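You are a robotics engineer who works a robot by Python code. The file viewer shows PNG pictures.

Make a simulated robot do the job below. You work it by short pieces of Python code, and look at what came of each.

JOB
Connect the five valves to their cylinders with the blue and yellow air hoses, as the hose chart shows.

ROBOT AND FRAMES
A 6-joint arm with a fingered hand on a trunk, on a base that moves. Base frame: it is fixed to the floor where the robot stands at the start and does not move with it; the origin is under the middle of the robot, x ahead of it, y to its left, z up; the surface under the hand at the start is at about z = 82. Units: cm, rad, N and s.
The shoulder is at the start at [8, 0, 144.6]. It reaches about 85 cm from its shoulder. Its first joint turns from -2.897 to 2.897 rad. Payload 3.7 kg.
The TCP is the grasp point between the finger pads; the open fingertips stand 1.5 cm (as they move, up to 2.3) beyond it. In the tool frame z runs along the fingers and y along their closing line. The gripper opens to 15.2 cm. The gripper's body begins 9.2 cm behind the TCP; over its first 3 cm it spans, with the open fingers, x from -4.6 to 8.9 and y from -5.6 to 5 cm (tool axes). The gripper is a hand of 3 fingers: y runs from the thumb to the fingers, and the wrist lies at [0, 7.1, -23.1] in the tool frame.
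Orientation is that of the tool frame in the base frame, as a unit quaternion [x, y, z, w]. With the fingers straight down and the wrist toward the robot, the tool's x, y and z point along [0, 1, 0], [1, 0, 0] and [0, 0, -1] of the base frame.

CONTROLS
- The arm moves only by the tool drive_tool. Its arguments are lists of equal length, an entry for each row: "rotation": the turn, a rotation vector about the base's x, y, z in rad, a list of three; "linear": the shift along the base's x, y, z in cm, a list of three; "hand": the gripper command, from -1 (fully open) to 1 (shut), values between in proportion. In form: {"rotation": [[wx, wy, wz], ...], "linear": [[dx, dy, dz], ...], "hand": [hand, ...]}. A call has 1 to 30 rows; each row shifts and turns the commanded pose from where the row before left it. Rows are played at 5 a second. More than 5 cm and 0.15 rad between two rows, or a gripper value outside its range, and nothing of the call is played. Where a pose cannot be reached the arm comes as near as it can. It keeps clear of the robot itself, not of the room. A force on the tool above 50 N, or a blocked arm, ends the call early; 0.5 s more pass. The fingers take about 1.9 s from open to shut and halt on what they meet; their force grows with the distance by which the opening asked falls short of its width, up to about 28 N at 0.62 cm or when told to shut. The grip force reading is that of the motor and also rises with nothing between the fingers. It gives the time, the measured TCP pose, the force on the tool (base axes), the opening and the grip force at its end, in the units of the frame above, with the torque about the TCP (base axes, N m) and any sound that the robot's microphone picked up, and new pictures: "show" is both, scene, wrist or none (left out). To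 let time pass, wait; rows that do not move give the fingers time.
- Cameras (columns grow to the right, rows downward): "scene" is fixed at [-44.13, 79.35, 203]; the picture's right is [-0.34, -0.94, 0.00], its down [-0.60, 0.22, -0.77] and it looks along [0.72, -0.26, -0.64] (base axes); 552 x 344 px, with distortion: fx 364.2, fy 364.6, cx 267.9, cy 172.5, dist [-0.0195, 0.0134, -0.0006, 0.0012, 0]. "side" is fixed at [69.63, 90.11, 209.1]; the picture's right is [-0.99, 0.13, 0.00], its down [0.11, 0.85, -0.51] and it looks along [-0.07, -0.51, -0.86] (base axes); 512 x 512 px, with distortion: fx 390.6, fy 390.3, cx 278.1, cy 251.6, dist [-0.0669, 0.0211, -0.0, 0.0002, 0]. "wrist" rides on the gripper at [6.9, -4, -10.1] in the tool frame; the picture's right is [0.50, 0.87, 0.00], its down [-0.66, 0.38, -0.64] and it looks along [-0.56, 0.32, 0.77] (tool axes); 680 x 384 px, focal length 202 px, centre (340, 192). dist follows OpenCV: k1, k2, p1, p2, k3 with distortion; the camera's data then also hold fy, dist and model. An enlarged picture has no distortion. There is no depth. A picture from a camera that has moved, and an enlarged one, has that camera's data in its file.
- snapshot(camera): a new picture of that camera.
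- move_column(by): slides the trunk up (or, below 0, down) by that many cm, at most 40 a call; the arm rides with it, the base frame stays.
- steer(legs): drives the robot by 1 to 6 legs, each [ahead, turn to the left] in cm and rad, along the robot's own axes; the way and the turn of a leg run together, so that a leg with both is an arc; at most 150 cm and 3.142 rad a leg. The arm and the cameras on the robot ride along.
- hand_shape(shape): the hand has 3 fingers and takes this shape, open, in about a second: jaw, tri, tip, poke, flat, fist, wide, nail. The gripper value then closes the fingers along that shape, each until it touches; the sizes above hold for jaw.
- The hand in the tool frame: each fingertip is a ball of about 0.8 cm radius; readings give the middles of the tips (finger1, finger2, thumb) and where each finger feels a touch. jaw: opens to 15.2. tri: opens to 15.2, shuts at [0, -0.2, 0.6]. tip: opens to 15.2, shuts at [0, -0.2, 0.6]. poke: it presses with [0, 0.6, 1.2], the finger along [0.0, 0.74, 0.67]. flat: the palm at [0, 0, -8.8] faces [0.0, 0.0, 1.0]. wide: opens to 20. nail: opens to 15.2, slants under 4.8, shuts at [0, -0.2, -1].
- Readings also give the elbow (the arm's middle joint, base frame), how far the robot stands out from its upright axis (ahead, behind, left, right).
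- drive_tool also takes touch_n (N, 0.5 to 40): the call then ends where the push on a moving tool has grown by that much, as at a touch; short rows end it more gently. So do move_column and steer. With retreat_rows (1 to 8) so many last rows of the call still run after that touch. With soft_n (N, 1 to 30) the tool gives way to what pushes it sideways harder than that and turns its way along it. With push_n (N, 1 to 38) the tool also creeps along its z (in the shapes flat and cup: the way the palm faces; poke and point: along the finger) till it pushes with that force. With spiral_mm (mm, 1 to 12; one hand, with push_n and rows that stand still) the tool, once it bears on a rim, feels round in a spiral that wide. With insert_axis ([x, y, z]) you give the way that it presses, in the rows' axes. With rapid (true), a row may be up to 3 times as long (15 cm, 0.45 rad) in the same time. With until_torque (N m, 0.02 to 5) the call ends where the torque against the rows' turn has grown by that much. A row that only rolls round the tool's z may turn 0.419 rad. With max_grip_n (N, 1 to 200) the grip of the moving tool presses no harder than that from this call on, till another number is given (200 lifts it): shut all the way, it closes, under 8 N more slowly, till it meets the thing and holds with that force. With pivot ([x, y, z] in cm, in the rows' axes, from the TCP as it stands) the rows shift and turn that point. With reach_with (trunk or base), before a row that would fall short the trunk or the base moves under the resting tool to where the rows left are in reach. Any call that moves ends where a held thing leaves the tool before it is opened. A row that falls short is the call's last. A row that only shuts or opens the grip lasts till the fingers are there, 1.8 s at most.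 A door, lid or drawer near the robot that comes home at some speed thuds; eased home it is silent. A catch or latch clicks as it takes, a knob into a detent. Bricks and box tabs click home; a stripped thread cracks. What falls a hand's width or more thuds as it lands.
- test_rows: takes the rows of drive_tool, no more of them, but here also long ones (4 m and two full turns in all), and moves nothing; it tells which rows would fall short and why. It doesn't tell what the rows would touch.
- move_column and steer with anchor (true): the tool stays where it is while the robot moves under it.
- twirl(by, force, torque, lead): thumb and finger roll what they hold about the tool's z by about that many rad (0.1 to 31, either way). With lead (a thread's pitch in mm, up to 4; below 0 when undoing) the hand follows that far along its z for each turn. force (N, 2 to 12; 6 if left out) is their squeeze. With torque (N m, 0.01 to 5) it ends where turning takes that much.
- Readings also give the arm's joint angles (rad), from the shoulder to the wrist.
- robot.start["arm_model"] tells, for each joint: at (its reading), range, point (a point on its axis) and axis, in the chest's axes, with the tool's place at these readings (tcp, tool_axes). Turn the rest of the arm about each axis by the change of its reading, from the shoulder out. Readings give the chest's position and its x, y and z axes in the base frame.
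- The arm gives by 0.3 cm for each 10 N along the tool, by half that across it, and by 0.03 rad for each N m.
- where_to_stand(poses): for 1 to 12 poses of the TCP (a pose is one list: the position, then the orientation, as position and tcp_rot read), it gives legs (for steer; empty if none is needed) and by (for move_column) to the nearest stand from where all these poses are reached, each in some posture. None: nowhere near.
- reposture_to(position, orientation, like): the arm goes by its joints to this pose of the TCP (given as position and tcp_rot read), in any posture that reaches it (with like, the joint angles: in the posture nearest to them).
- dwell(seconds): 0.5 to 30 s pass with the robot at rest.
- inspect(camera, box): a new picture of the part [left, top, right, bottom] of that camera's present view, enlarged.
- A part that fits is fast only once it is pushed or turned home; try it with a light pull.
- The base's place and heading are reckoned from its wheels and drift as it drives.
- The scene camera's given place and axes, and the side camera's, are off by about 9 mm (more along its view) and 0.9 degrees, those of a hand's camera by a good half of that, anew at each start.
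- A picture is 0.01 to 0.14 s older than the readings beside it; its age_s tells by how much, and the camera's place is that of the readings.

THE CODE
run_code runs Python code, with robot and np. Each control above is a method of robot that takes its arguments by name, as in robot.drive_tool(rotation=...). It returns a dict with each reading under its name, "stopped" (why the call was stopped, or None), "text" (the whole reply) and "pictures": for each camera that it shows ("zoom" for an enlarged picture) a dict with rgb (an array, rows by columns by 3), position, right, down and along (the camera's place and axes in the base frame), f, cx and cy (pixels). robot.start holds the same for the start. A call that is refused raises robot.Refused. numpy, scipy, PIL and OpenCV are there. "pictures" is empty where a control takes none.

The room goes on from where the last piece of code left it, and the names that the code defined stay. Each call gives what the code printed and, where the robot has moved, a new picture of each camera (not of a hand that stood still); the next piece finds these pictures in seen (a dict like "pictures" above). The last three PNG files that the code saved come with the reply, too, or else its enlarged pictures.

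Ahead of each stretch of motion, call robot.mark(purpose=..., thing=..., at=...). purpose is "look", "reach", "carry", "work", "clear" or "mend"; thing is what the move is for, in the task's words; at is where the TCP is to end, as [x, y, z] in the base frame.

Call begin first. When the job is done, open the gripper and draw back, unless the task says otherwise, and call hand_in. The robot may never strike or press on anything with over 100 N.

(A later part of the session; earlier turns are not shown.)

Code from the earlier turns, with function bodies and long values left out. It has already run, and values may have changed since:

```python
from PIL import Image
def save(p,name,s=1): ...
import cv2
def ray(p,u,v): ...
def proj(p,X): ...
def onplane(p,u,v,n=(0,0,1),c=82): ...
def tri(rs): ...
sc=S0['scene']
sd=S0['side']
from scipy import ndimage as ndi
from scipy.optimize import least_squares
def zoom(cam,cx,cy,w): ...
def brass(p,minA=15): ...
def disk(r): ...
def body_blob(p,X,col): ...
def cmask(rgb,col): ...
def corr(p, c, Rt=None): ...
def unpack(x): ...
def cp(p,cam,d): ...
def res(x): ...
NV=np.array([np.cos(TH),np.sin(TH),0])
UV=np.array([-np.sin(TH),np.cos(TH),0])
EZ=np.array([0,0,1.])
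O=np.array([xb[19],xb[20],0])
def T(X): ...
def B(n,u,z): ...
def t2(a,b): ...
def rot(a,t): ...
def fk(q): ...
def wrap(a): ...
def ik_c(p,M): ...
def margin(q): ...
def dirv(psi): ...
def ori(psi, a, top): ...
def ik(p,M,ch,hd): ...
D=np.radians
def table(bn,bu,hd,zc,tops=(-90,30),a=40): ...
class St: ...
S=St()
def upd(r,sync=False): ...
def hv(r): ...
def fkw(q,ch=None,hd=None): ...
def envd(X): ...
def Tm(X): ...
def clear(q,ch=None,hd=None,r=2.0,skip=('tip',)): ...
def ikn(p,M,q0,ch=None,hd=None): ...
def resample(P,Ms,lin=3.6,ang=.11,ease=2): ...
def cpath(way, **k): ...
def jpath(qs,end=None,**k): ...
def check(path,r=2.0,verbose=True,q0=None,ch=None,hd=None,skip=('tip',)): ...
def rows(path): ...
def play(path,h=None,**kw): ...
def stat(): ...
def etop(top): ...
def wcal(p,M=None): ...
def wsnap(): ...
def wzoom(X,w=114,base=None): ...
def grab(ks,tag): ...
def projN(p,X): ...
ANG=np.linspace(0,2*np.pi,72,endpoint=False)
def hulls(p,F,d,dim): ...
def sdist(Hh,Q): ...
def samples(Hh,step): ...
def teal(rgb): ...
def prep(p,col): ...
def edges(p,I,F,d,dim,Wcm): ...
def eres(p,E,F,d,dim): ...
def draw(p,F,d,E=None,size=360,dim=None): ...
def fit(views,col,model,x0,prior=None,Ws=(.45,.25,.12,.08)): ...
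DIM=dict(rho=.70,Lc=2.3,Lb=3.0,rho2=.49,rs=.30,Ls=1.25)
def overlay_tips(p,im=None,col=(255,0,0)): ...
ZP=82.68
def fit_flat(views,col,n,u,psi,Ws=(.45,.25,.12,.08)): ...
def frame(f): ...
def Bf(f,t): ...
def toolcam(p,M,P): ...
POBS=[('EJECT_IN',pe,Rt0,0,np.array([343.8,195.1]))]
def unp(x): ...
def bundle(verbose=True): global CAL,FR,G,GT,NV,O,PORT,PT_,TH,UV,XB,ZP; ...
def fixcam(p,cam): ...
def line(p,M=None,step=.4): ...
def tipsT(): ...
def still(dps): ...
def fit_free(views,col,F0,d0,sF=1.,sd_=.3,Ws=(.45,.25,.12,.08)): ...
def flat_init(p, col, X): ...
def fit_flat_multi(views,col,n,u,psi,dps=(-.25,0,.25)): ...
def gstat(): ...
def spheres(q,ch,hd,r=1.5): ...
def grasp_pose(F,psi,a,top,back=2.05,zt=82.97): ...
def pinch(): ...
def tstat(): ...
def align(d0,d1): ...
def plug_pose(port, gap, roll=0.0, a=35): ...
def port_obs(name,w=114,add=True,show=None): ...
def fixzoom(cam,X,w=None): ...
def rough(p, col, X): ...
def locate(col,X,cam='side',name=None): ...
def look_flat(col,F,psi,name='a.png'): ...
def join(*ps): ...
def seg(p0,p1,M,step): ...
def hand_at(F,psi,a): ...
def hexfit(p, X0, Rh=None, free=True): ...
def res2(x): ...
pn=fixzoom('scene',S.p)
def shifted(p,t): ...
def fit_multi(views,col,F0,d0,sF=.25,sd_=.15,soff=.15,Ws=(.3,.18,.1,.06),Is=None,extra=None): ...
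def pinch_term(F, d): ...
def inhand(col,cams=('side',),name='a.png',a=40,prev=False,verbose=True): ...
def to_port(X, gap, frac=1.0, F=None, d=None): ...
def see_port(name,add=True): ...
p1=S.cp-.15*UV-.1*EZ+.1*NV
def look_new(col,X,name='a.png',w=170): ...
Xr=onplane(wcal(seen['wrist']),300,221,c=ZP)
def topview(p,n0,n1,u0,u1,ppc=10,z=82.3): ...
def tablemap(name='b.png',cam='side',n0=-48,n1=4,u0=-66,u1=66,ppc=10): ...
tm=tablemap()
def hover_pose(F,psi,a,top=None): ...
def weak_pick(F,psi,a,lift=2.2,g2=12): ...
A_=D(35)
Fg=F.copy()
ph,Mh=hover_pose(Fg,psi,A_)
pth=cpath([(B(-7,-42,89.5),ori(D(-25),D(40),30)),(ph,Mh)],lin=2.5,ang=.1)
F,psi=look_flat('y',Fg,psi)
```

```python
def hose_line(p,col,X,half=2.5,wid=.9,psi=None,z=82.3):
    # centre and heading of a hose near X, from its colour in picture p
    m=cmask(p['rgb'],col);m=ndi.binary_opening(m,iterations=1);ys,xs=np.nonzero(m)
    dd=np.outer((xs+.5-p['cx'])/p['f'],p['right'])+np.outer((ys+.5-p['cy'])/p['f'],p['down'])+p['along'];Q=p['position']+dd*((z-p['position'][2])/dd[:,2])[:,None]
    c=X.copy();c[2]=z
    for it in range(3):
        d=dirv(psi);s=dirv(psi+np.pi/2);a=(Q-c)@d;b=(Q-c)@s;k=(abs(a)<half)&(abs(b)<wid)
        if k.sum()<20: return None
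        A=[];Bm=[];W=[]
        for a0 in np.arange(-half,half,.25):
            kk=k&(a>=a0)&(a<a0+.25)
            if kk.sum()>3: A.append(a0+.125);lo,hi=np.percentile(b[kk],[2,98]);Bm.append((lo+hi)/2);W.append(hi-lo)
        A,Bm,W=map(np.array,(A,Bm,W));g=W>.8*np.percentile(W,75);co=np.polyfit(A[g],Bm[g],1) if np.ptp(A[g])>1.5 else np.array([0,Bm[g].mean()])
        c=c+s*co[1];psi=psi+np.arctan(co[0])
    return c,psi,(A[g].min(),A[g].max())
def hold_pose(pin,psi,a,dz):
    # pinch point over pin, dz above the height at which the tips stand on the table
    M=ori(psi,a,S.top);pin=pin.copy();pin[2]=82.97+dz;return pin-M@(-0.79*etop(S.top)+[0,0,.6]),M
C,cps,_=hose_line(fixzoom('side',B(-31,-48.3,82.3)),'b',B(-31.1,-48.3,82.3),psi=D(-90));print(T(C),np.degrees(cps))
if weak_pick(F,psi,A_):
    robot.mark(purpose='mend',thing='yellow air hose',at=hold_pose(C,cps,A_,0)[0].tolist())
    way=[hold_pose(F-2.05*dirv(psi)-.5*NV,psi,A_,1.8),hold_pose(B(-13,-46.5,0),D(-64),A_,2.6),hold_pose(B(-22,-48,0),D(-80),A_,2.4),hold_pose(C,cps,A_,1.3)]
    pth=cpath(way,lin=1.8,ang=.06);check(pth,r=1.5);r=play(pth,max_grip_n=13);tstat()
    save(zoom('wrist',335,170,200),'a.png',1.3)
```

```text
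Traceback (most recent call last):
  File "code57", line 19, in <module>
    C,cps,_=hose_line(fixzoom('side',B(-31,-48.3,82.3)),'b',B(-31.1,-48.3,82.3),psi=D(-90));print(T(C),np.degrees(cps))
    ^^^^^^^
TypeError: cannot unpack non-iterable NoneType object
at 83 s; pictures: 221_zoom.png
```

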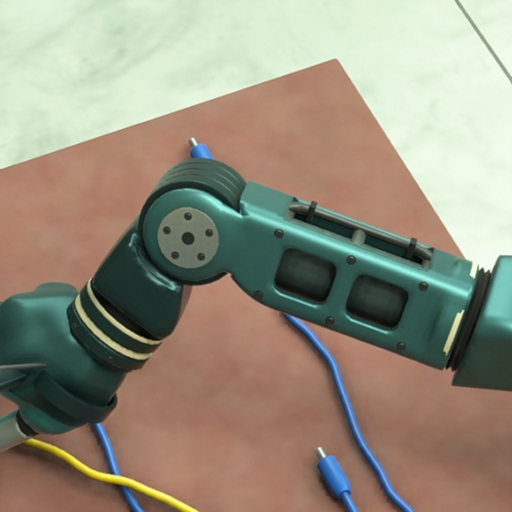

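```python
col_=cmask(tm,'b');sub=col_[330:375,1120:1170];ys,xs=np.nonzero(sub);co=np.polyfit(66-(xs+1120)/10,4-(ys+330)/10,1);print(co,np.polyval(co,-48.3))
C=B(np.polyval(co,-48.3),-48.3,82.3);cps=D(-90)-np.arctan(co[0])
if weak_pick(F,psi,A_):
    robot.mark(purpose='mend',thing='yellow air hose',at=hold_pose(C,cps,A_,0)[0].tolist())
    way=[hold_pose(F-2.05*dirv(psi)-.5*NV,psi,A_,1.8),hold_pose(B(-13,-46.5,0),D(-64),A_,2.6),hold_pose(B(-22,-48,0),D(-80),A_,2.4),hold_pose(C,cps,A_,1.3)]
    pth=cpath(way,lin=1.8,ang=.06);check(pth,r=1.5);r=play(pth,max_grip_n=13);tstat()
    save(zoom('wrist',335,170,200),'a.png',1.3)
```

```text
[  0.04 -28.88] -30.90061115008853
pinch: tips z 82.94 F [1.1  0.48 3.  ] w 1.56 g 8.3 tips r [0.48 1.45 1.49] z [0.15 0.46 0.52] touch [None, [-1.02, 0.23, 0.6], [-0.47, -1.09, 0.76]] 
rows 18 joint margin 0.72 max step 0.07 clear (1.3, 'finger', 'table', 0) end q [ 1.01  0.09  1.84  0.13 -1.15  1.48]
F [0.22 0.03 0.9 ] w 1.48 g 5.9 tips r [0.6  1.34 1.49] z [0.16 0.6  0.52] touch [None, [-1.09, 0.11, 0.65], [-0.41, -1.08, 0.69]] 
 tips [[-30.86, -48.83, 85.86], [-32.02, -48.4, 84.55], [-29.58, -48.41, 84.55]] touch [[-31.51, -48.35, 84.36], [-30.14, -48.44, 84.33]]
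at 90 s; pictures: scene, wrist, side, a.png
```

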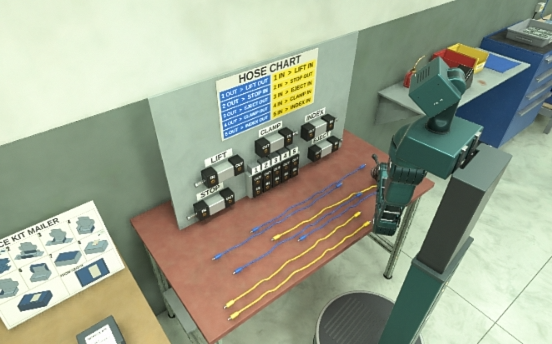

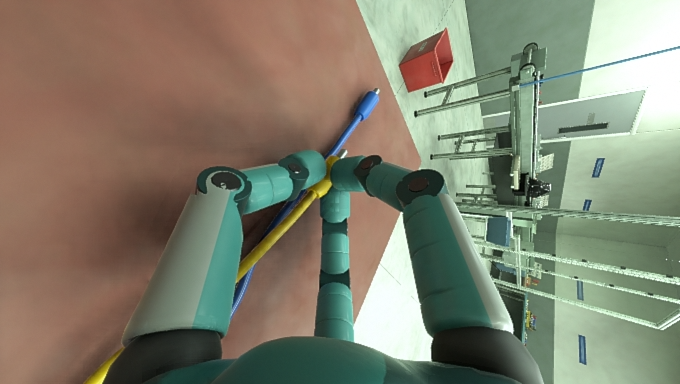

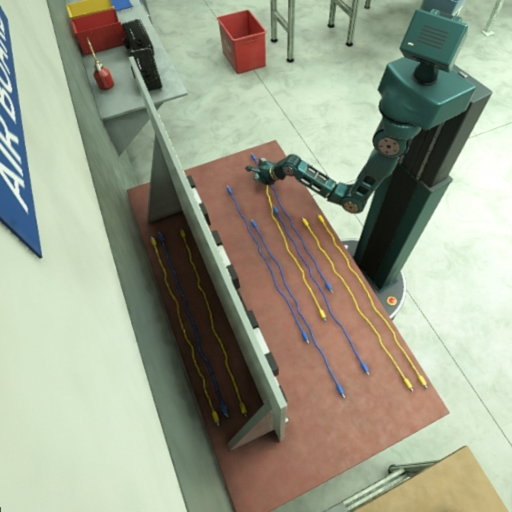

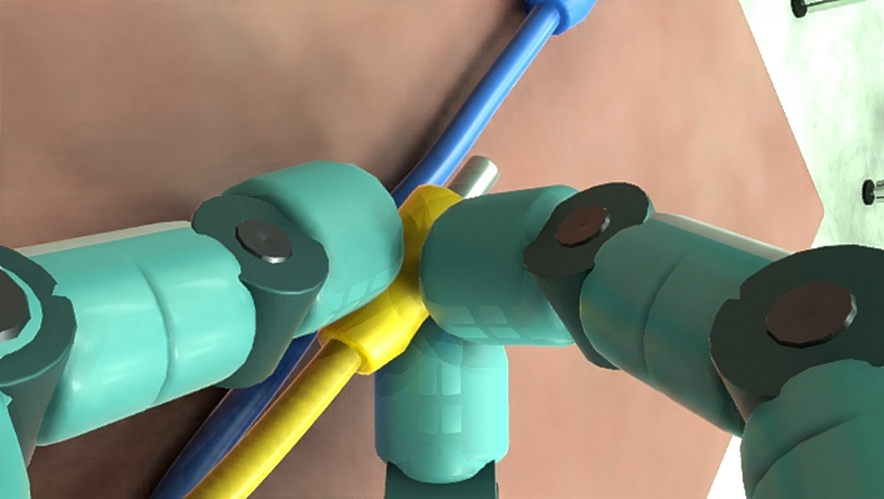

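```python
def tipmid(): 
    lo=[i for i,t in enumerate((30,150,-90)) if t!=S.top];return S.p+S.M@S.tips[lo].mean(0)
pz=wcal(zoom('wrist',325,180,200));o=hose_line(pz,'b',tipmid(),half=4,psi=cps);print(T(o[0]),np.degrees(o[1]),o[2],'mid',T(tipmid()))
F,d=inhand('y',cams=(),a=35,name=None)
t=T(tipmid());tv=topview(pz,t[0]-3,t[0]+3,t[1]-7,t[1]+7,ppc=60);cv2.drawMarker(tv,(420,180),(255,0,0),0,20,1)
c=T(o[0]);cv2.circle(tv,(int(420-(c[1]-t[1])*60),int(180-(c[0]-t[0])*60)),3,(0,255,0),-1);save(tv,'a.png')
```

```text
[-30.81 -48.41  82.3 ] -94.06885611584231 (np.float64(-3.625), np.float64(3.875)) mid [-30.8  -48.41  84.55]
in hand: moved [-0.15 -0.3   0.03] turned 1.8 beta 36.8 inl [26] | yaw -92.5 pitch 1.9 tip [-30.83 -51.55  84.01] offs []
at 90 s; pictures: a.png
```

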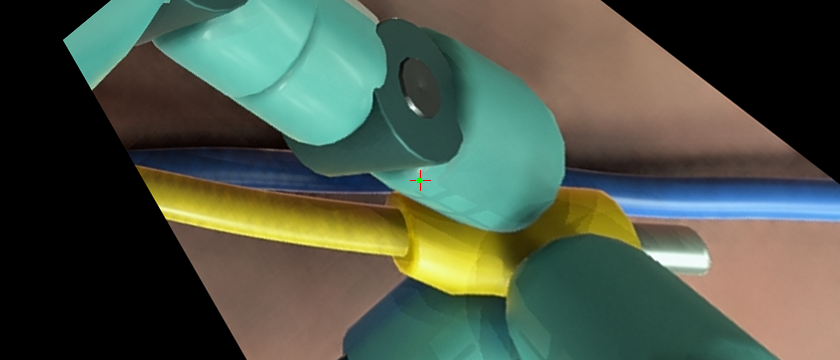

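```python
dz=tipmid()[2]-83.6
r=play(still([-dz/2*EZ,-dz/2*EZ]+[0*EZ]*4),[S.h]*2+[hv(1.6)]*4);tstat();pa=zoom('wrist',330,175,114)
r=play(line(S.cp-.9*EZ,step=.2),touch_n=3.5);tstat();pb=zoom('wrist',330,175,114);save(np.hstack([pa['rgb'],pb['rgb']]),'a.png')
```

```text
F [ 0.51 -0.69  2.6 ] w 1.59 g 0.0 tips r [0.6  1.6  1.67] z [0.16 0.59 0.6 ] touch [None, [-0.96, 0.14, 0.76], [-0.36, -0.98, 0.54]] 
 tips [[-31.06, -48.75, 84.74], [-32.41, -48.2, 83.29], [-29.62, -48.37, 83.33]] touch [[-31.68, -48.44, 83.28], [-30.41, -48.29, 83.37]]
STOP: stopped in row 4: the force on the tool changed by as much as was asked; the commanded pose now lies on the row's line, as far along as the tool got
F [ 1.33 -0.75  2.4 ] w 1.65 g 0.2 tips r [0.77 1.44 1.63] z [0.23 0.56 0.47] touch [[0.42, 0.19, 1.01], [-1.02, 0.18, 0.6], [-0.39, -1.09, 0.65]] 
 tips [[-30.98, -48.88, 84.79], [-32.17, -48.27, 83.4], [-29.48, -48.25, 83.37]] touch [[-30.9, -49.35, 84.09], [-31.57, -48.27, 83.29], [-30.15, -48.32, 83.2]]
at 93 s; pictures: scene, wrist, side, a.png
```

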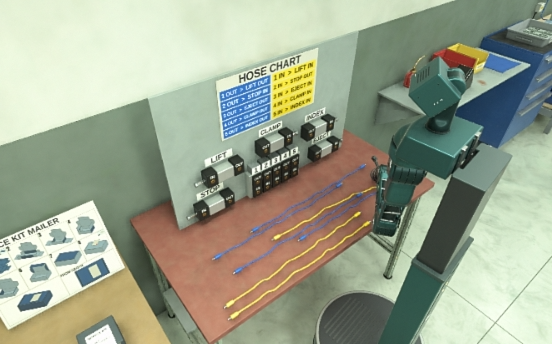

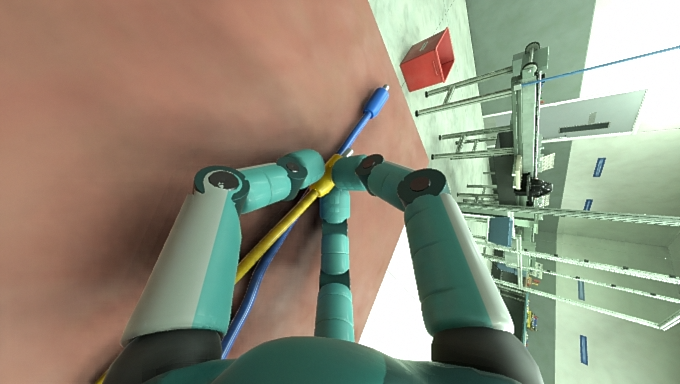

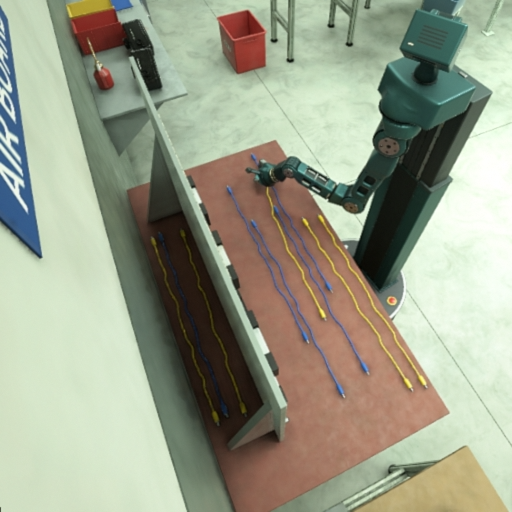

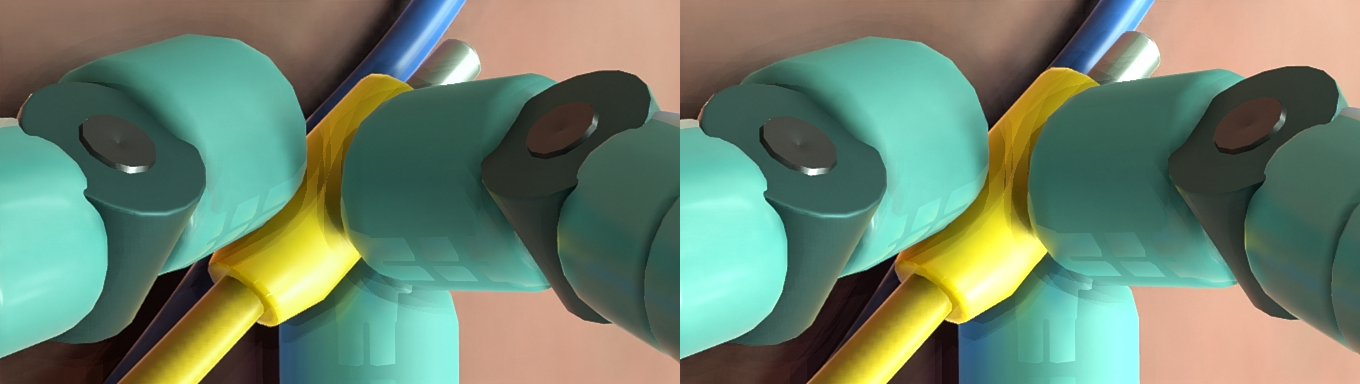

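```python
r=play(still([0*EZ]*6),hv(1.8));tstat();pa=zoom('wrist',330,175,114)
dz=tipmid()[2]-83.0;print(dz)
r=play(line(S.cp-max(dz,.05)*EZ,step=.2),touch_n=3.5);tstat();pb=zoom('wrist',330,175,114);save(np.hstack([pa['rgb'],pb['rgb']]),'a.png')
```

```text
F [-0.01  0.63  0.6 ] w 2.01 g 0.1 tips r [0.84 1.64 1.71] z [0.19 0.64 0.48] touch None 
 tips [[-31.02, -48.97, 84.9], [-32.33, -48.34, 83.3], [-29.4, -48.32, 83.36]] touch None
0.327596043655376
F [ 0.19 -0.38  1.5 ] w 2.01 g 0.1 tips r [0.84 1.65 1.86] z [0.19 0.49 0.44] touch [None, None, [-0.39, -1.23, 0.72]] 
 tips [[-31.08, -48.82, 84.63], [-32.38, -48.06, 83.1], [-29.31, -48.12, 83.07]] touch [[-30.08, -48.28, 82.86]]
at 96 s; pictures: scene, wrist, side, a.png
```

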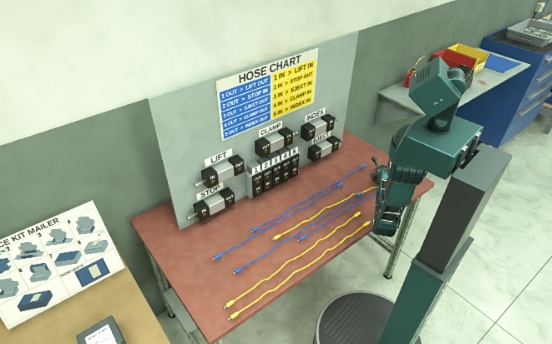

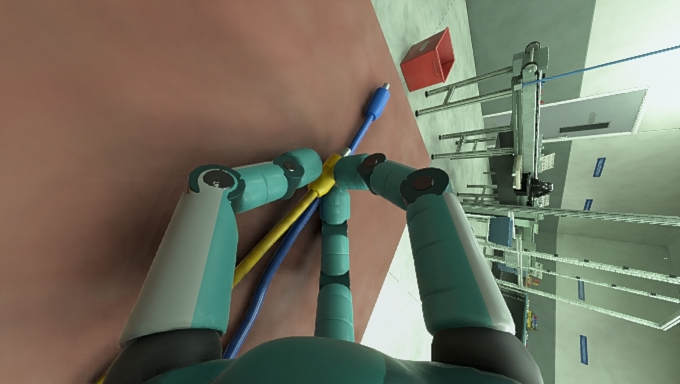

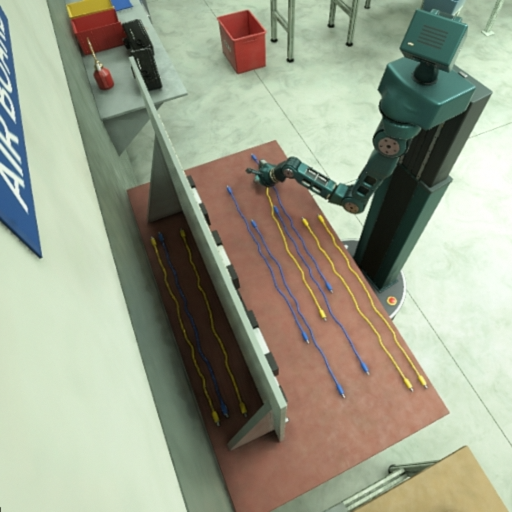

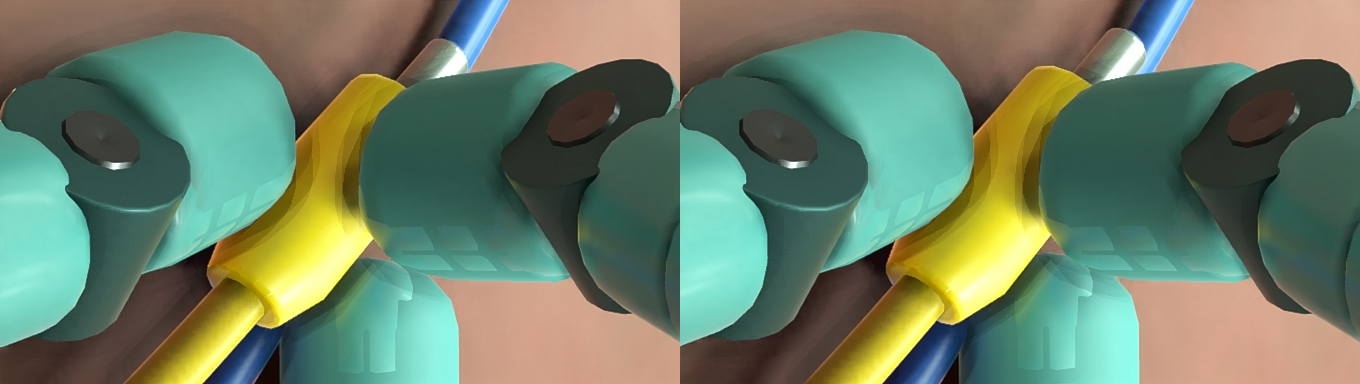

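```python
pz=wcal(zoom('wrist',325,180,200));t=T(tipmid());tv=topview(pz,t[0]-3,t[0]+3,t[1]-7,t[1]+7,ppc=60);cv2.drawMarker(tv,(420,180),(255,0,0),0,20,1);save(tv,'a.png')
o=hose_line(pz,'b',tipmid()-.7*NV,half=5,wid=1.2,psi=cps);print(T(o[0]),np.degrees(o[1]),o[2],'mid',t)
pc_=wcal(zoom('wrist',334,168,114));F,d,V,Es,inl=fit_multi([pc_],'y',B(t[0],t[1]-2.05,82.9),dirv(D(-93)),sF=.4);print(T(F),np.degrees(np.arctan2(d@UV,d@NV)),d[2],inl);save(draw(pc_,F,d,Es[0],size=420),'b.png')
```

```text
[-31.48 -48.09  82.3 ] -92.0762684345348 (np.float64(-3.375), np.float64(4.875)) mid [-30.85 -48.09  83.08]
[-30.99 -50.75  82.57] -90.86406709190035 0.08795692023987811 [34]
at 96 s; pictures: a.png, b.png
```

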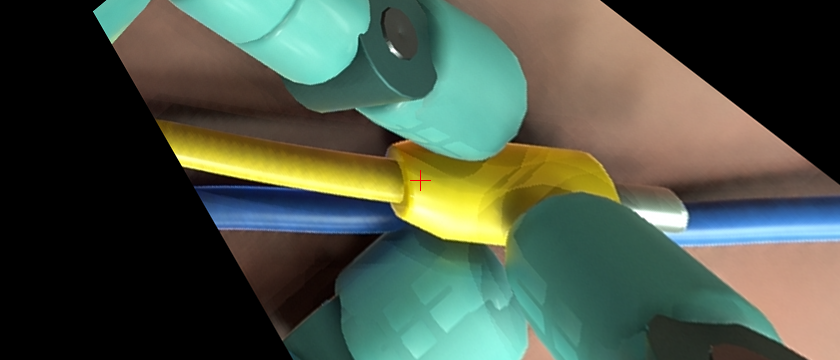

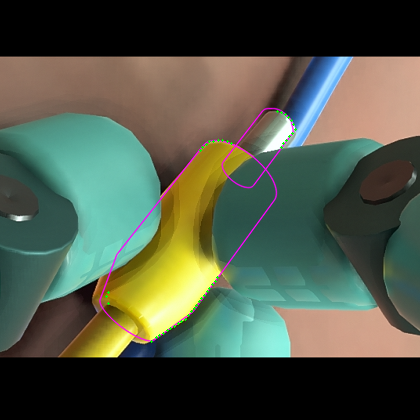

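```python
r=play(still([0*EZ]*7),hv(1.24),max_grip_n=3);tstat()
pz=wcal(zoom('wrist',325,180,200));o=hose_line(pz,'b',tipmid()-.5*NV,half=5,wid=1.2,psi=cps);print(T(o[0]),np.degrees(o[1]),o[2],'mid',T(tipmid()));save(zoom('wrist',330,175,114),'a.png')
```

```text
F [-0.09 -0.29  2.4 ] w 1.78 g 4.0 tips r [1.07 1.44 1.68] z [0.41 0.49 0.47] touch [None, [-0.9, 0.14, 0.48], [-0.45, -1.18, 0.72]] 
 tips [[-31.02, -49.1, 84.66], [-32.19, -48.06, 83.1], [-29.53, -48.13, 83.06]] touch [[-31.55, -48.12, 83.16], [-30.19, -48.23, 82.81]]
[-31.46 -48.09  82.3 ] -92.47738560926125 (np.float64(-3.625), np.float64(4.875)) mid [-30.86 -48.1   83.08]
at 97 s; pictures: scene, wrist, side, a.png
```

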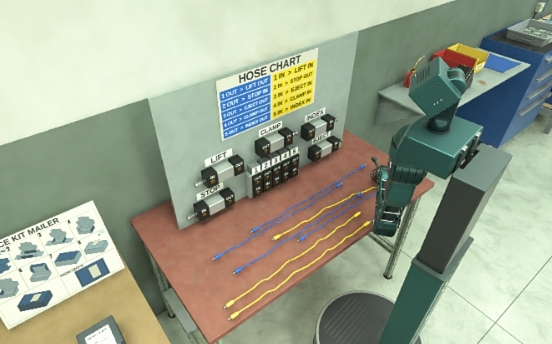

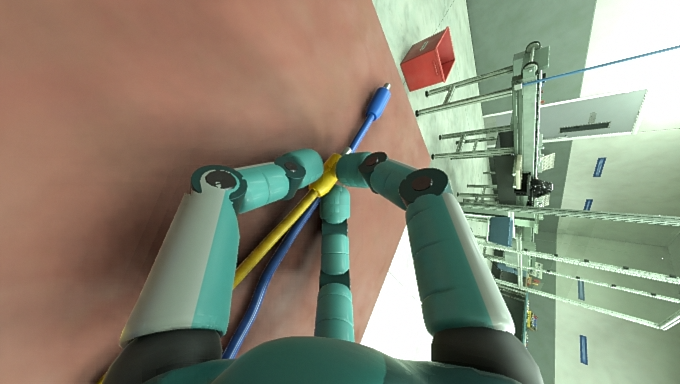

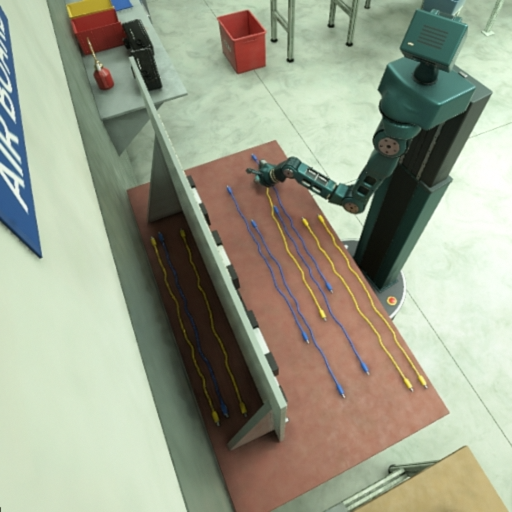

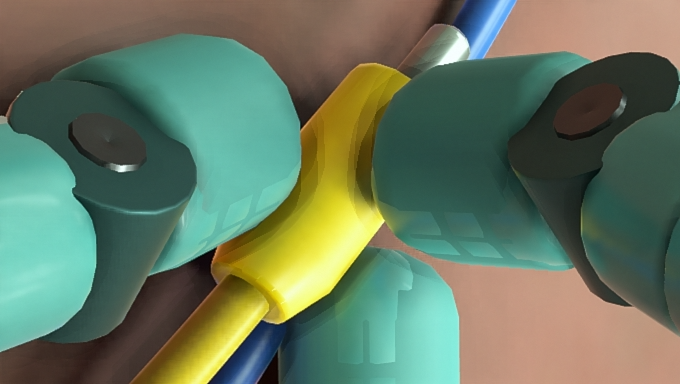

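```python
r=play(still([.35*EZ,.4*EZ-.1*NV,.15*EZ-.4*NV,0*EZ]),hv(1.24),max_grip_n=3);tstat()
pz=wcal(zoom('wrist',325,180,200));o=hose_line(pz,'b',tipmid(),half=5,wid=1.2,psi=cps);print(T(o[0]),np.degrees(o[1]),o[2],'mid',T(tipmid()));save(zoom('wrist',330,175,114),'a.png')
```

```text
F [-0.07  0.76 -0.2 ] w 1.77 g 3.2 tips r [1.07 1.44 1.68] z [0.41 0.49 0.47] touch [None, [-0.87, 0.1, 0.63], [-0.35, -1.04, 0.5]] 
 tips [[-31.44, -49.23, 85.4], [-32.61, -48.18, 83.84], [-29.94, -48.26, 83.81]] touch [[-31.93, -48.37, 83.82], [-30.67, -48.26, 83.8]]
[-31.5  -48.21  82.3 ] -92.39396883043706 (np.float64(3.625), np.float64(4.875)) mid [-31.28 -48.22  83.82]
at 99 s; pictures: scene, wrist, side, a.png
```

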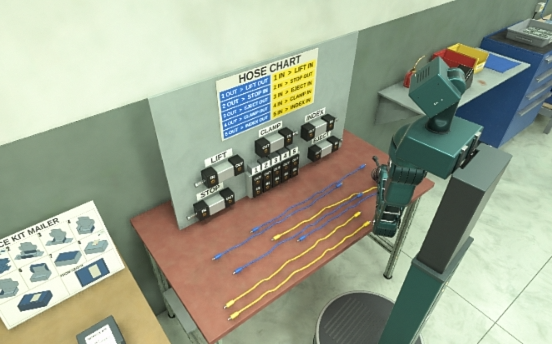

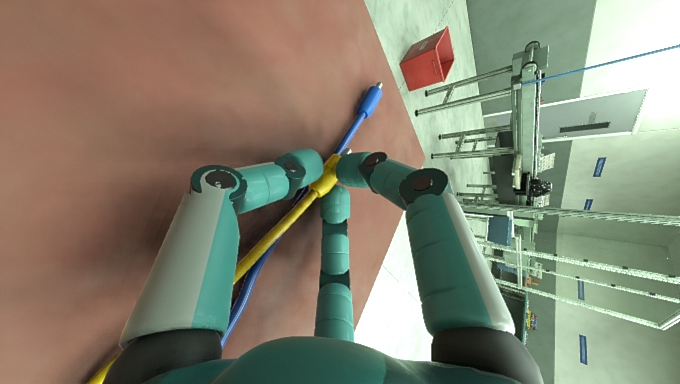

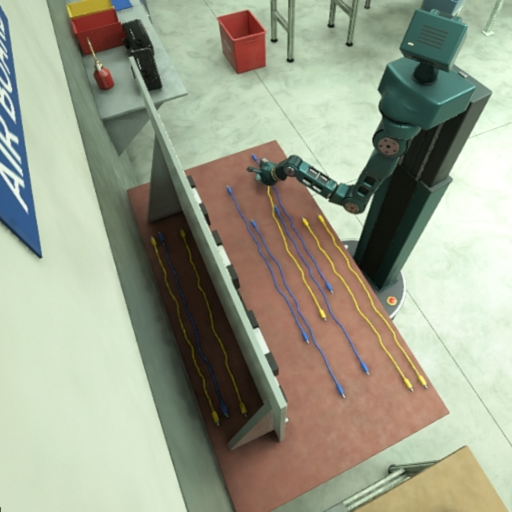

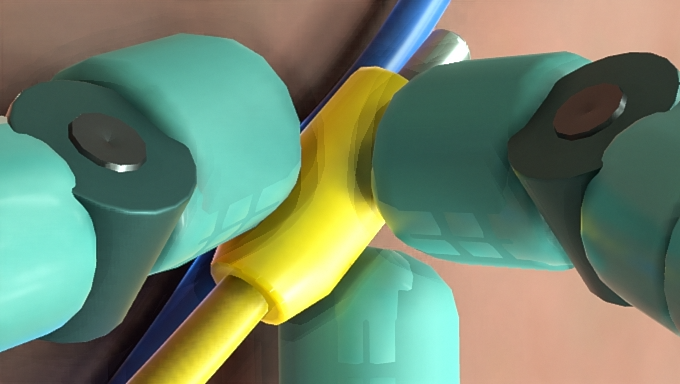

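```python
def hose_fit(p,col,X,psi,half=4.,wid=.8,z=82.3,name=None):
    # centre line of a lying hose from those of its edges that border on the table
    m=ndi.binary_opening(cmask(p['rgb'],col),iterations=1);hsv=cv2.cvtColor(p['rgb'],cv2.COLOR_RGB2HSV).astype(int)
    red=((hsv[...,0]<20)|(hsv[...,0]>160))&(hsv[...,1]>25)|(hsv[...,2]<30)
    e=m&~ndi.binary_erosion(m)&ndi.binary_dilation(ndi.binary_opening(red,iterations=1),iterations=4);e[:2]=e[-2:]=False;e[:,:2]=e[:,-2:]=False;ys,xs=np.nonzero(e)
    gy,gx=np.gradient(ndi.gaussian_filter(m.astype(float),2));g=np.c_[gx[ys,xs],gy[ys,xs]];g/=np.linalg.norm(g,axis=1)[:,None]+1e-9
    def pl(xs,ys):
        dd=np.outer((xs+.5-p['cx'])/p['f'],p['right'])+np.outer((ys+.5-p['cy'])/p['f'],p['down'])+p['along'];return p['position']+dd*((z-p['position'][2])/dd[:,2])[:,None],dd
    Q,dd=pl(xs-.5*g[:,0],ys-.5*g[:,1]);Q2,_=pl(xs+3*g[:,0],ys+3*g[:,1]);d=dirv(psi);s=dirv(psi+np.pi/2);c=X.copy();c[2]=z
    side=np.sign((Q2-Q)@s);a=(Q-c)@d;b=(Q-c)@s+side*.3*np.hypot(1,(dd@s)/dd[:,2]);k=(abs(a)<half)&(abs(b)<wid)
    if k.sum()<15: return None
    f=lambda x:np.r_[(b[k]-x[0]-x[1]*a[k]-x[2]*a[k]**2)/.06*np.exp(-.5*(a[k]/half)**2),x[1]/.1*3,x[2]/.01*3]
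    x=least_squares(f,[np.median(b[k]),0,0],loss='soft_l1').x;C=c+s*x[0]
    if name:
        t=T(X);tv=topview(p,t[0]-6,t[0]+6,t[1]-6,t[1]+6,ppc=40);cv2.drawMarker(tv,(240,240),(255,0,0),0,16,1)
        for aa in np.arange(-half,half,.3):
            w=T(c+aa*d+s*(x[0]+x[1]*aa+x[2]*aa*aa));cv2.circle(tv,(int(240-(w[1]-t[1])*40),int(240-(w[0]-t[0])*40)),1,(0,255,0),-1)
        save(tv,name)
    return C,psi+np.arctan(x[1]),x[0],(round(a[k].min(),1),round(a[k].max(),1),int(k.sum()))
o=hose_fit(pz,'b',tipmid(),cps,name='a.png');print(T(o[0]),np.degrees(o[1]),o[2:])
```

```text
[-31.29 -48.22  82.3 ] -92.59435885484591 (np.float64(-0.01756220428560056), (np.float64(-4.0), np.float64(4.0), 208))
at 99 s; pictures: a.png
```

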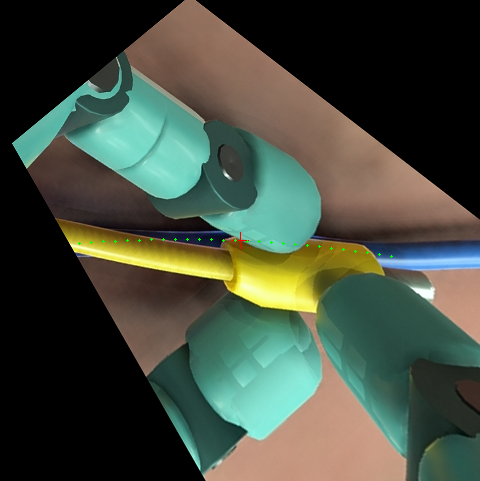

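```python
r=play(still([-.25*EZ]*4+[0*EZ]),hv(1.24),max_grip_n=2,touch_n=12);tstat();pa=zoom('wrist',330,175,114);save(pa,'a.png')
pz=wcal(zoom('wrist',325,180,200));o=hose_fit(pz,'b',tipmid(),cps);print(o[2:],T(tipmid()),T(S.p),T(S.cp))
```

```text
F [-0.13 -0.06  1.8 ] w 1.74 g 2.2 tips r [1.22 1.36 1.7 ] z [0.4  0.52 0.63] touch [None, [-0.89, 0.14, 0.45], [-0.4, -1.37, 0.79]] 
 tips [[-31.45, -49.24, 84.78], [-32.54, -48.17, 83.11], [-29.89, -48.35, 83.0]] touch [[-31.95, -48.16, 83.18], [-30.41, -48.32, 82.72]]
(np.float64(-0.5942087539856893), (np.float64(-4.0), np.float64(-0.8), 155)) [-31.22 -48.26  83.05] [-31.39 -48.22  84.01] [-31.4  -48.26  83.86]
at 100 s; pictures: scene, wrist, side, a.png
```

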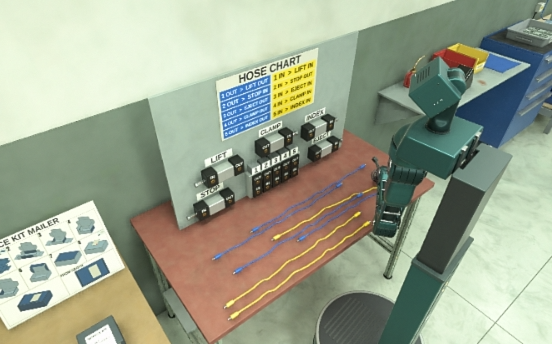

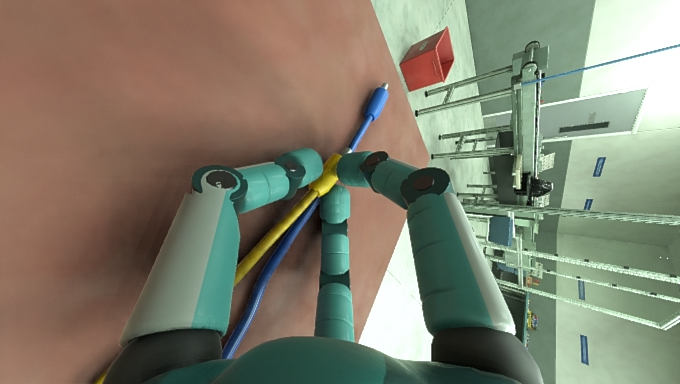

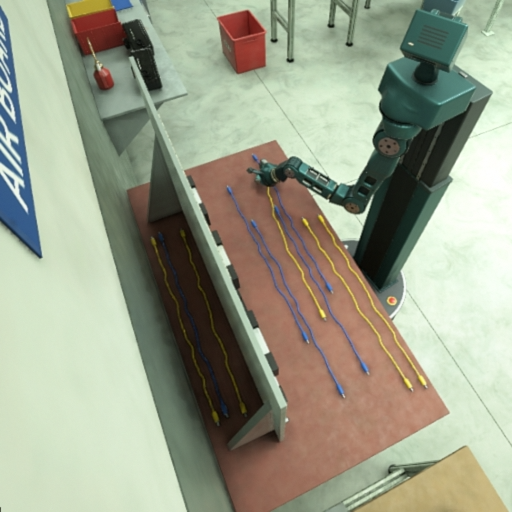

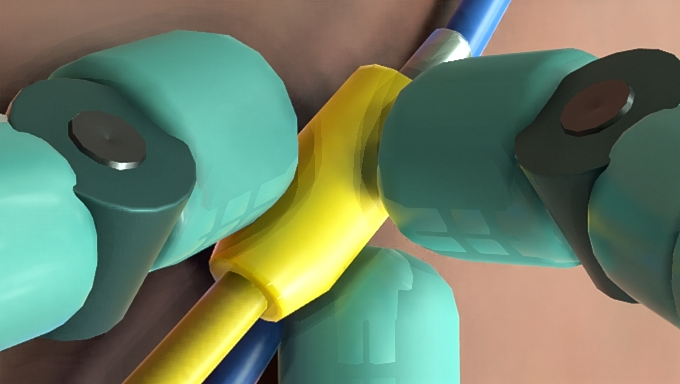

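```python
S.sink=0.
def nominal(a): 
    e_=etop(S.top);ez=np.array([0,0,1.]);dt=np.cos(D(a))*ez+np.sin(D(a))*e_;up=-np.sin(D(a))*ez+np.cos(D(a))*e_;S.Ft=-.75*e_+.55*ez-S.sink*up+2.05*dt;S.dt=dt
for a in(35,42,48):
    nominal(a)
    for roll in(0,-15,-30,15):
        for zc in(129.3,124):
            ch=S.ch.copy();ch[2]=zc;q=ikn(*plug_pose('EJECT_IN',-1.25,D(roll),a),S.q,ch);print(a,roll,zc,q,end=' | ')
        print()
```

```text
35 0 129.3 [ 0.93  0.88  0.68  0.79 -1.66 -0.02] | 35 0 124 [ 0.93  0.87  0.91  0.81 -1.81  0.13] | 
35 -15 129.3 [ 0.87  0.71  1.05  0.6  -1.64  0.02] | 35 -15 124 [ 0.87  0.74  1.19  0.61 -1.79  0.12] | 
35 -30 129.3 [ 0.8   0.6   1.25  0.39 -1.56  0.01] | 35 -30 124 [ 0.8   0.64  1.38  0.39 -1.72  0.07] | 
35 15 129.3 None | 35 15 124 None | 
42 0 129.3 [ 0.91  0.97  0.56  0.71 -1.67  0.04] | 42 0 124 [ 0.91  0.95  0.81  0.74 -1.85  0.19] | 
42 -15 129.3 [ 0.84  0.77  1.    0.52 -1.7   0.12] | 42 -15 124 [ 0.84  0.81  1.14  0.54 -1.85  0.21] | 
42 -30 129.3 [ 0.76  0.65  1.23  0.3  -1.64  0.12] | 42 -30 124 [ 0.76  0.7   1.35  0.31 -1.79  0.17] | 
42 15 129.3 None | 42 15 124 None | 
48 0 129.3 None | 48 0 124 [ 0.88  1.04  0.66  0.67 -1.85  0.21] | 
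48 -15 129.3 [ 0.81  0.84  0.93  0.45 -1.74  0.19] | 48 -15 124 [ 0.81  0.87  1.06  0.47 -1.89  0.27] | 
48 -30 129.3 [ 0.72  0.7   1.17  0.23 -1.69  0.2 ] | 48 -30 124 [ 0.72  0.75  1.29  0.24 -1.85  0.24] | 
48 15 129.3 None | 48 15 124 None |
at 100 s; pictures: none, as the robot has not moved
```

```python
nominal(38);p1,M1=plug_pose('EJECT_IN',3.,D(-15),38)
robot.mark(purpose='carry',thing='yellow air hose',at=(p1+4.2*NV).tolist())
r=play(still([.3*EZ,.5*EZ,.6*EZ,.6*EZ,.5*EZ]),hv(1.24),max_grip_n=10);gstat();ims=[zoom('wrist',330,175,114)['rgb']]
def car(n,u,z,ps,a=35,roll=0):
    M=rot(dirv(D(ps)),D(roll))@ori(D(ps),D(a),S.top);return B(n,u,z)-M@S.Ft,M
for way in ([car(-24,-49,86,-78),car(-16,-46,87.3,-52,36,-6)],[car(-9.5,-42,88.7,-22,37,-11),(p1,M1)]):
    if not S.r.get('touch'): break
    pth=cpath(way,lin=1.6,ang=.06);check(pth,r=1.5);r=play(pth);gstat();ims.append(zoom('wrist',330,175,114)['rgb'])
ims.append(zoom('wrist',340,170,260)['rgb'])
while len(ims)<4: ims.append(ims[-1]*0)
save(np.vstack([np.hstack(ims[:2]),np.hstack(ims[2:])]),'a.png')
```

```text
F [-0.25  0.19 -0.7 ] w 1.65 g 7.1 tips r [0.58 1.36 1.56] z [0.2  0.52 0.58] touch [[0.12, 0.05, 0.91], [-0.91, 0.06, 0.56], [-0.31, -1.09, 0.49]] 
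rows 15 joint margin 0.54 max step 0.05 clear (3.4, 'finger', 'table', 0) end q [ 0.95  0.28  1.73  0.46 -1.46  0.9 ]
F [-0.22  0.28 -0.1 ] w 1.64 g 7.0 tips r [0.58 1.36 1.56] z [0.2  0.52 0.58] touch [[0.02, 0.17, 0.94], [-0.87, 0.06, 0.52], [-0.29, -1.15, 0.53]] 
rows 18 joint margin 0.21 max step 0.06 clear (4.9, 'finger', 'table', 0) end q [ 0.92  0.62  1.26  0.58 -1.79  0.08]
F [ 0.18  0.89 -1.3 ] w 1.57 g 7.0 tips r [0.58 1.36 1.56] z [0.2  0.52 0.58] touch [[-0.01, 0.0, 0.74], [-0.83, 0.08, 0.6], [-0.27, -1.22, 0.46]]
at 108 s; pictures: scene, wrist, side, a.png
```

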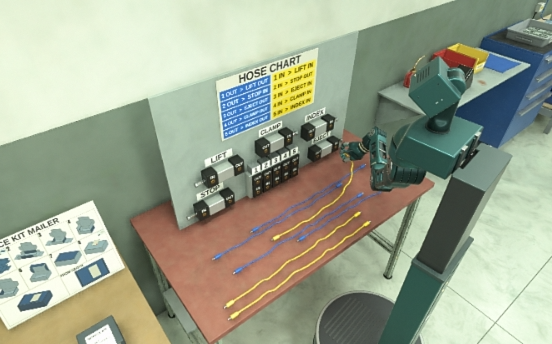

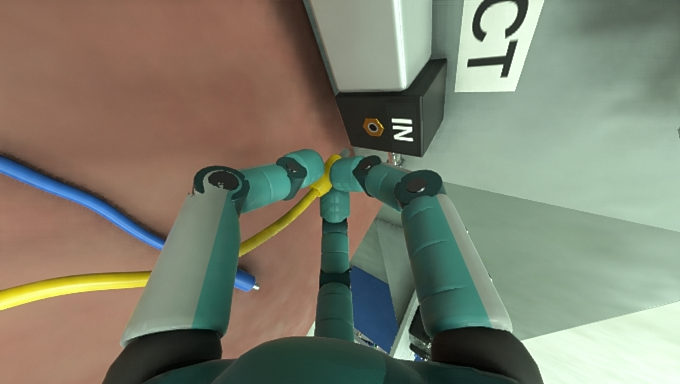

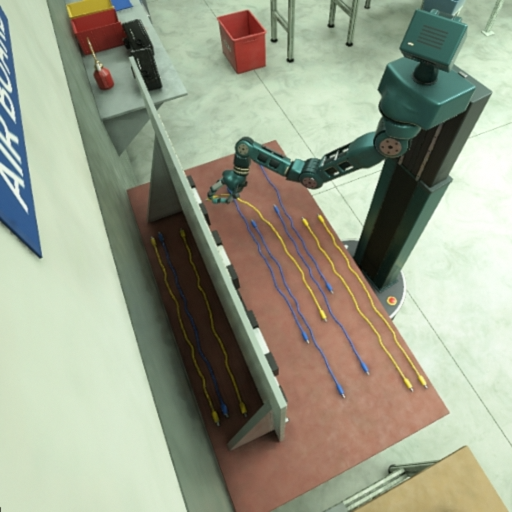

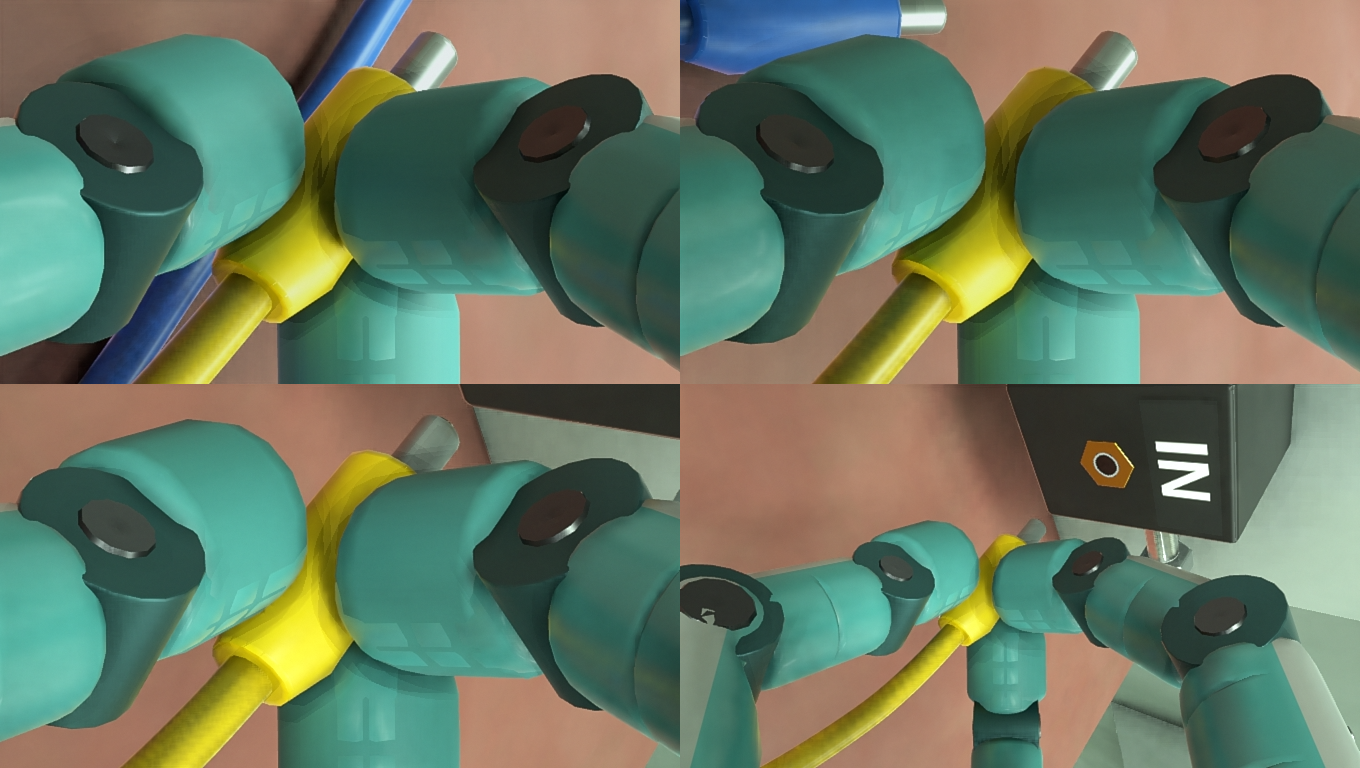

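```python
def pinch_term(F,d):
    # all touching fingertips lie about 1.3 to 1.35 cm from the axis
    lo=[i for i,t in enumerate((30,150,-90)) if t!=S.top];A,Bb=[S.p+S.M@S.tips[i] for i in lo]
    da=np.linalg.norm(np.cross(A-F,d));db=np.linalg.norm(np.cross(Bb-F,d));return [(da-db)/.25*2,(da+db-2.62)/.25*2]
X=see_port('EJECT_IN');F,d=inhand('y',cams=('side','scene'),a=36)
print('touch dist',[round(float(np.linalg.norm(np.cross(S.p+S.M@np.array(t)-F,d))),2) for t in S.r['touch'] if t],'tip dist',[round(float(np.linalg.norm(np.cross(S.p+S.M@t-F,d))),2) for t in S.tips],'err',S.p-S.cp)
F1,d1=F,d;F,d=inhand('y',cams=(),a=36,name='b.png')
```

```text
EJECT_IN seen [  0.13 -39.59  89.24] model [ -0.   -39.44  89.33] e 1.21 n 176
in hand: moved [-0.14 -0.11  0.21] turned 2.2 beta 35.1 inl [30, 57, 19] | yaw -2.6 pitch -2.7 tip [ -2.83 -39.54  88.65] offs [array([0.14, 0.02, 0.02]), array([ 0.02, -0.01,  0.04])]
touch dist [0.75, 0.64, 0.84] tip dist [1.54, 1.28, 1.25] err [ 0.12  0.06 -0.25]
in hand: moved [-0.16 -0.1   0.26] turned 2.0 beta 35.5 inl [32] | yaw -2.4 pitch -2.4 tip [ -2.8  -39.57  88.62] offs []
at 108 s; pictures: a.png, b.png
```

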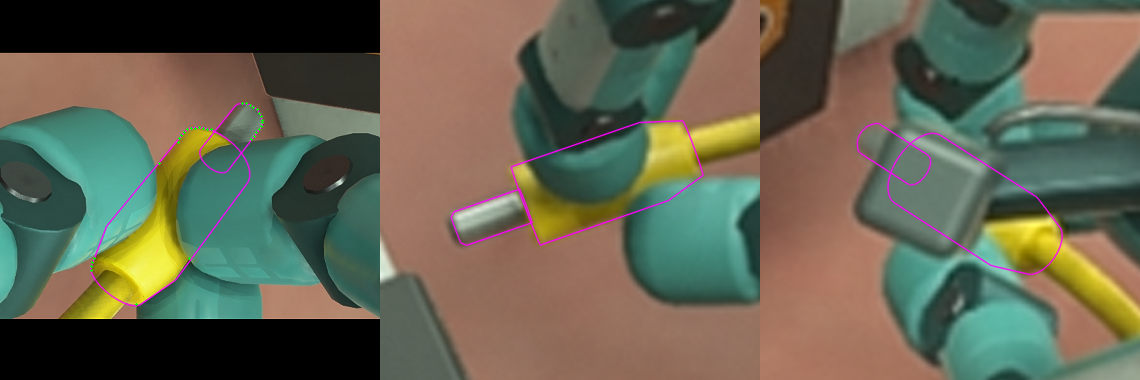

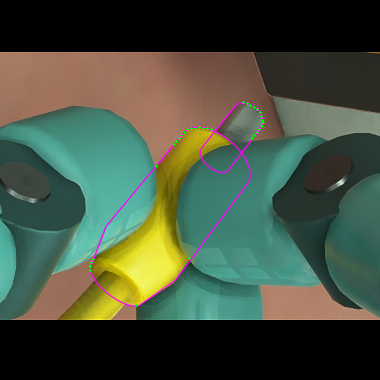

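```python
S.Ft=S.M.T@(F1-S.p);S.dt=S.M.T@d1;Xp=X.copy();e0=S.p-S.cp
pth=cpath([to_port(X,.55)],lin=.8,ang=.04,ease=1);r=play(pth);gstat();print('err',S.p-S.cp,'before',e0)
X=see_port('EJECT_IN',add=False);F,d=inhand('y',cams=(),prev=True,name=None)
pz=wcal(zoom('wrist',352,152,114));im=pz['rgb'].copy()
def ring(im,p,Xc,r,col):
    Q=projN(p,Xc+r*(np.outer(np.cos(ANG),UV)+np.outer(np.sin(ANG),EZ)));cv2.polylines(im,[(Q*16).astype(np.int32)],True,col,1,cv2.LINE_AA,4)
tip=F+d*DIM['Ls'];ring(im,pz,tip,.25,(255,0,255));ring(im,pz,tip+NV*((X-tip)@NV),.3,(0,255,0));ring(im,pz,X,.36,(255,0,0));save(im[100:300,220:460],'a.png',4)
print(T(X)-T(tip))
```

```text
F [ 0.35 -0.22 -0.7 ] w 1.57 g 6.8 tips r [0.58 1.36 1.56] z [0.2  0.52 0.58] touch [[0.0, 0.07, 0.6], [-0.87, 0.11, 0.67], [-0.36, -1.15, 0.57]] 
err [-0.   -0.07 -0.23] before [ 0.12  0.06 -0.25]
EJECT_IN seen [  0.13 -39.58  89.19] model [ -0.   -39.44  89.33] e 1.35 n 155
in hand: moved [0.03 0.01 0.21] turned 0.4 beta 35.5 inl [39] | yaw 0.2 pitch 0.5 tip [ -0.38 -39.67  89.19] offs []
[ 0.51  0.09 -0.  ]
at 109 s; pictures: scene, wrist, side, a.png
```

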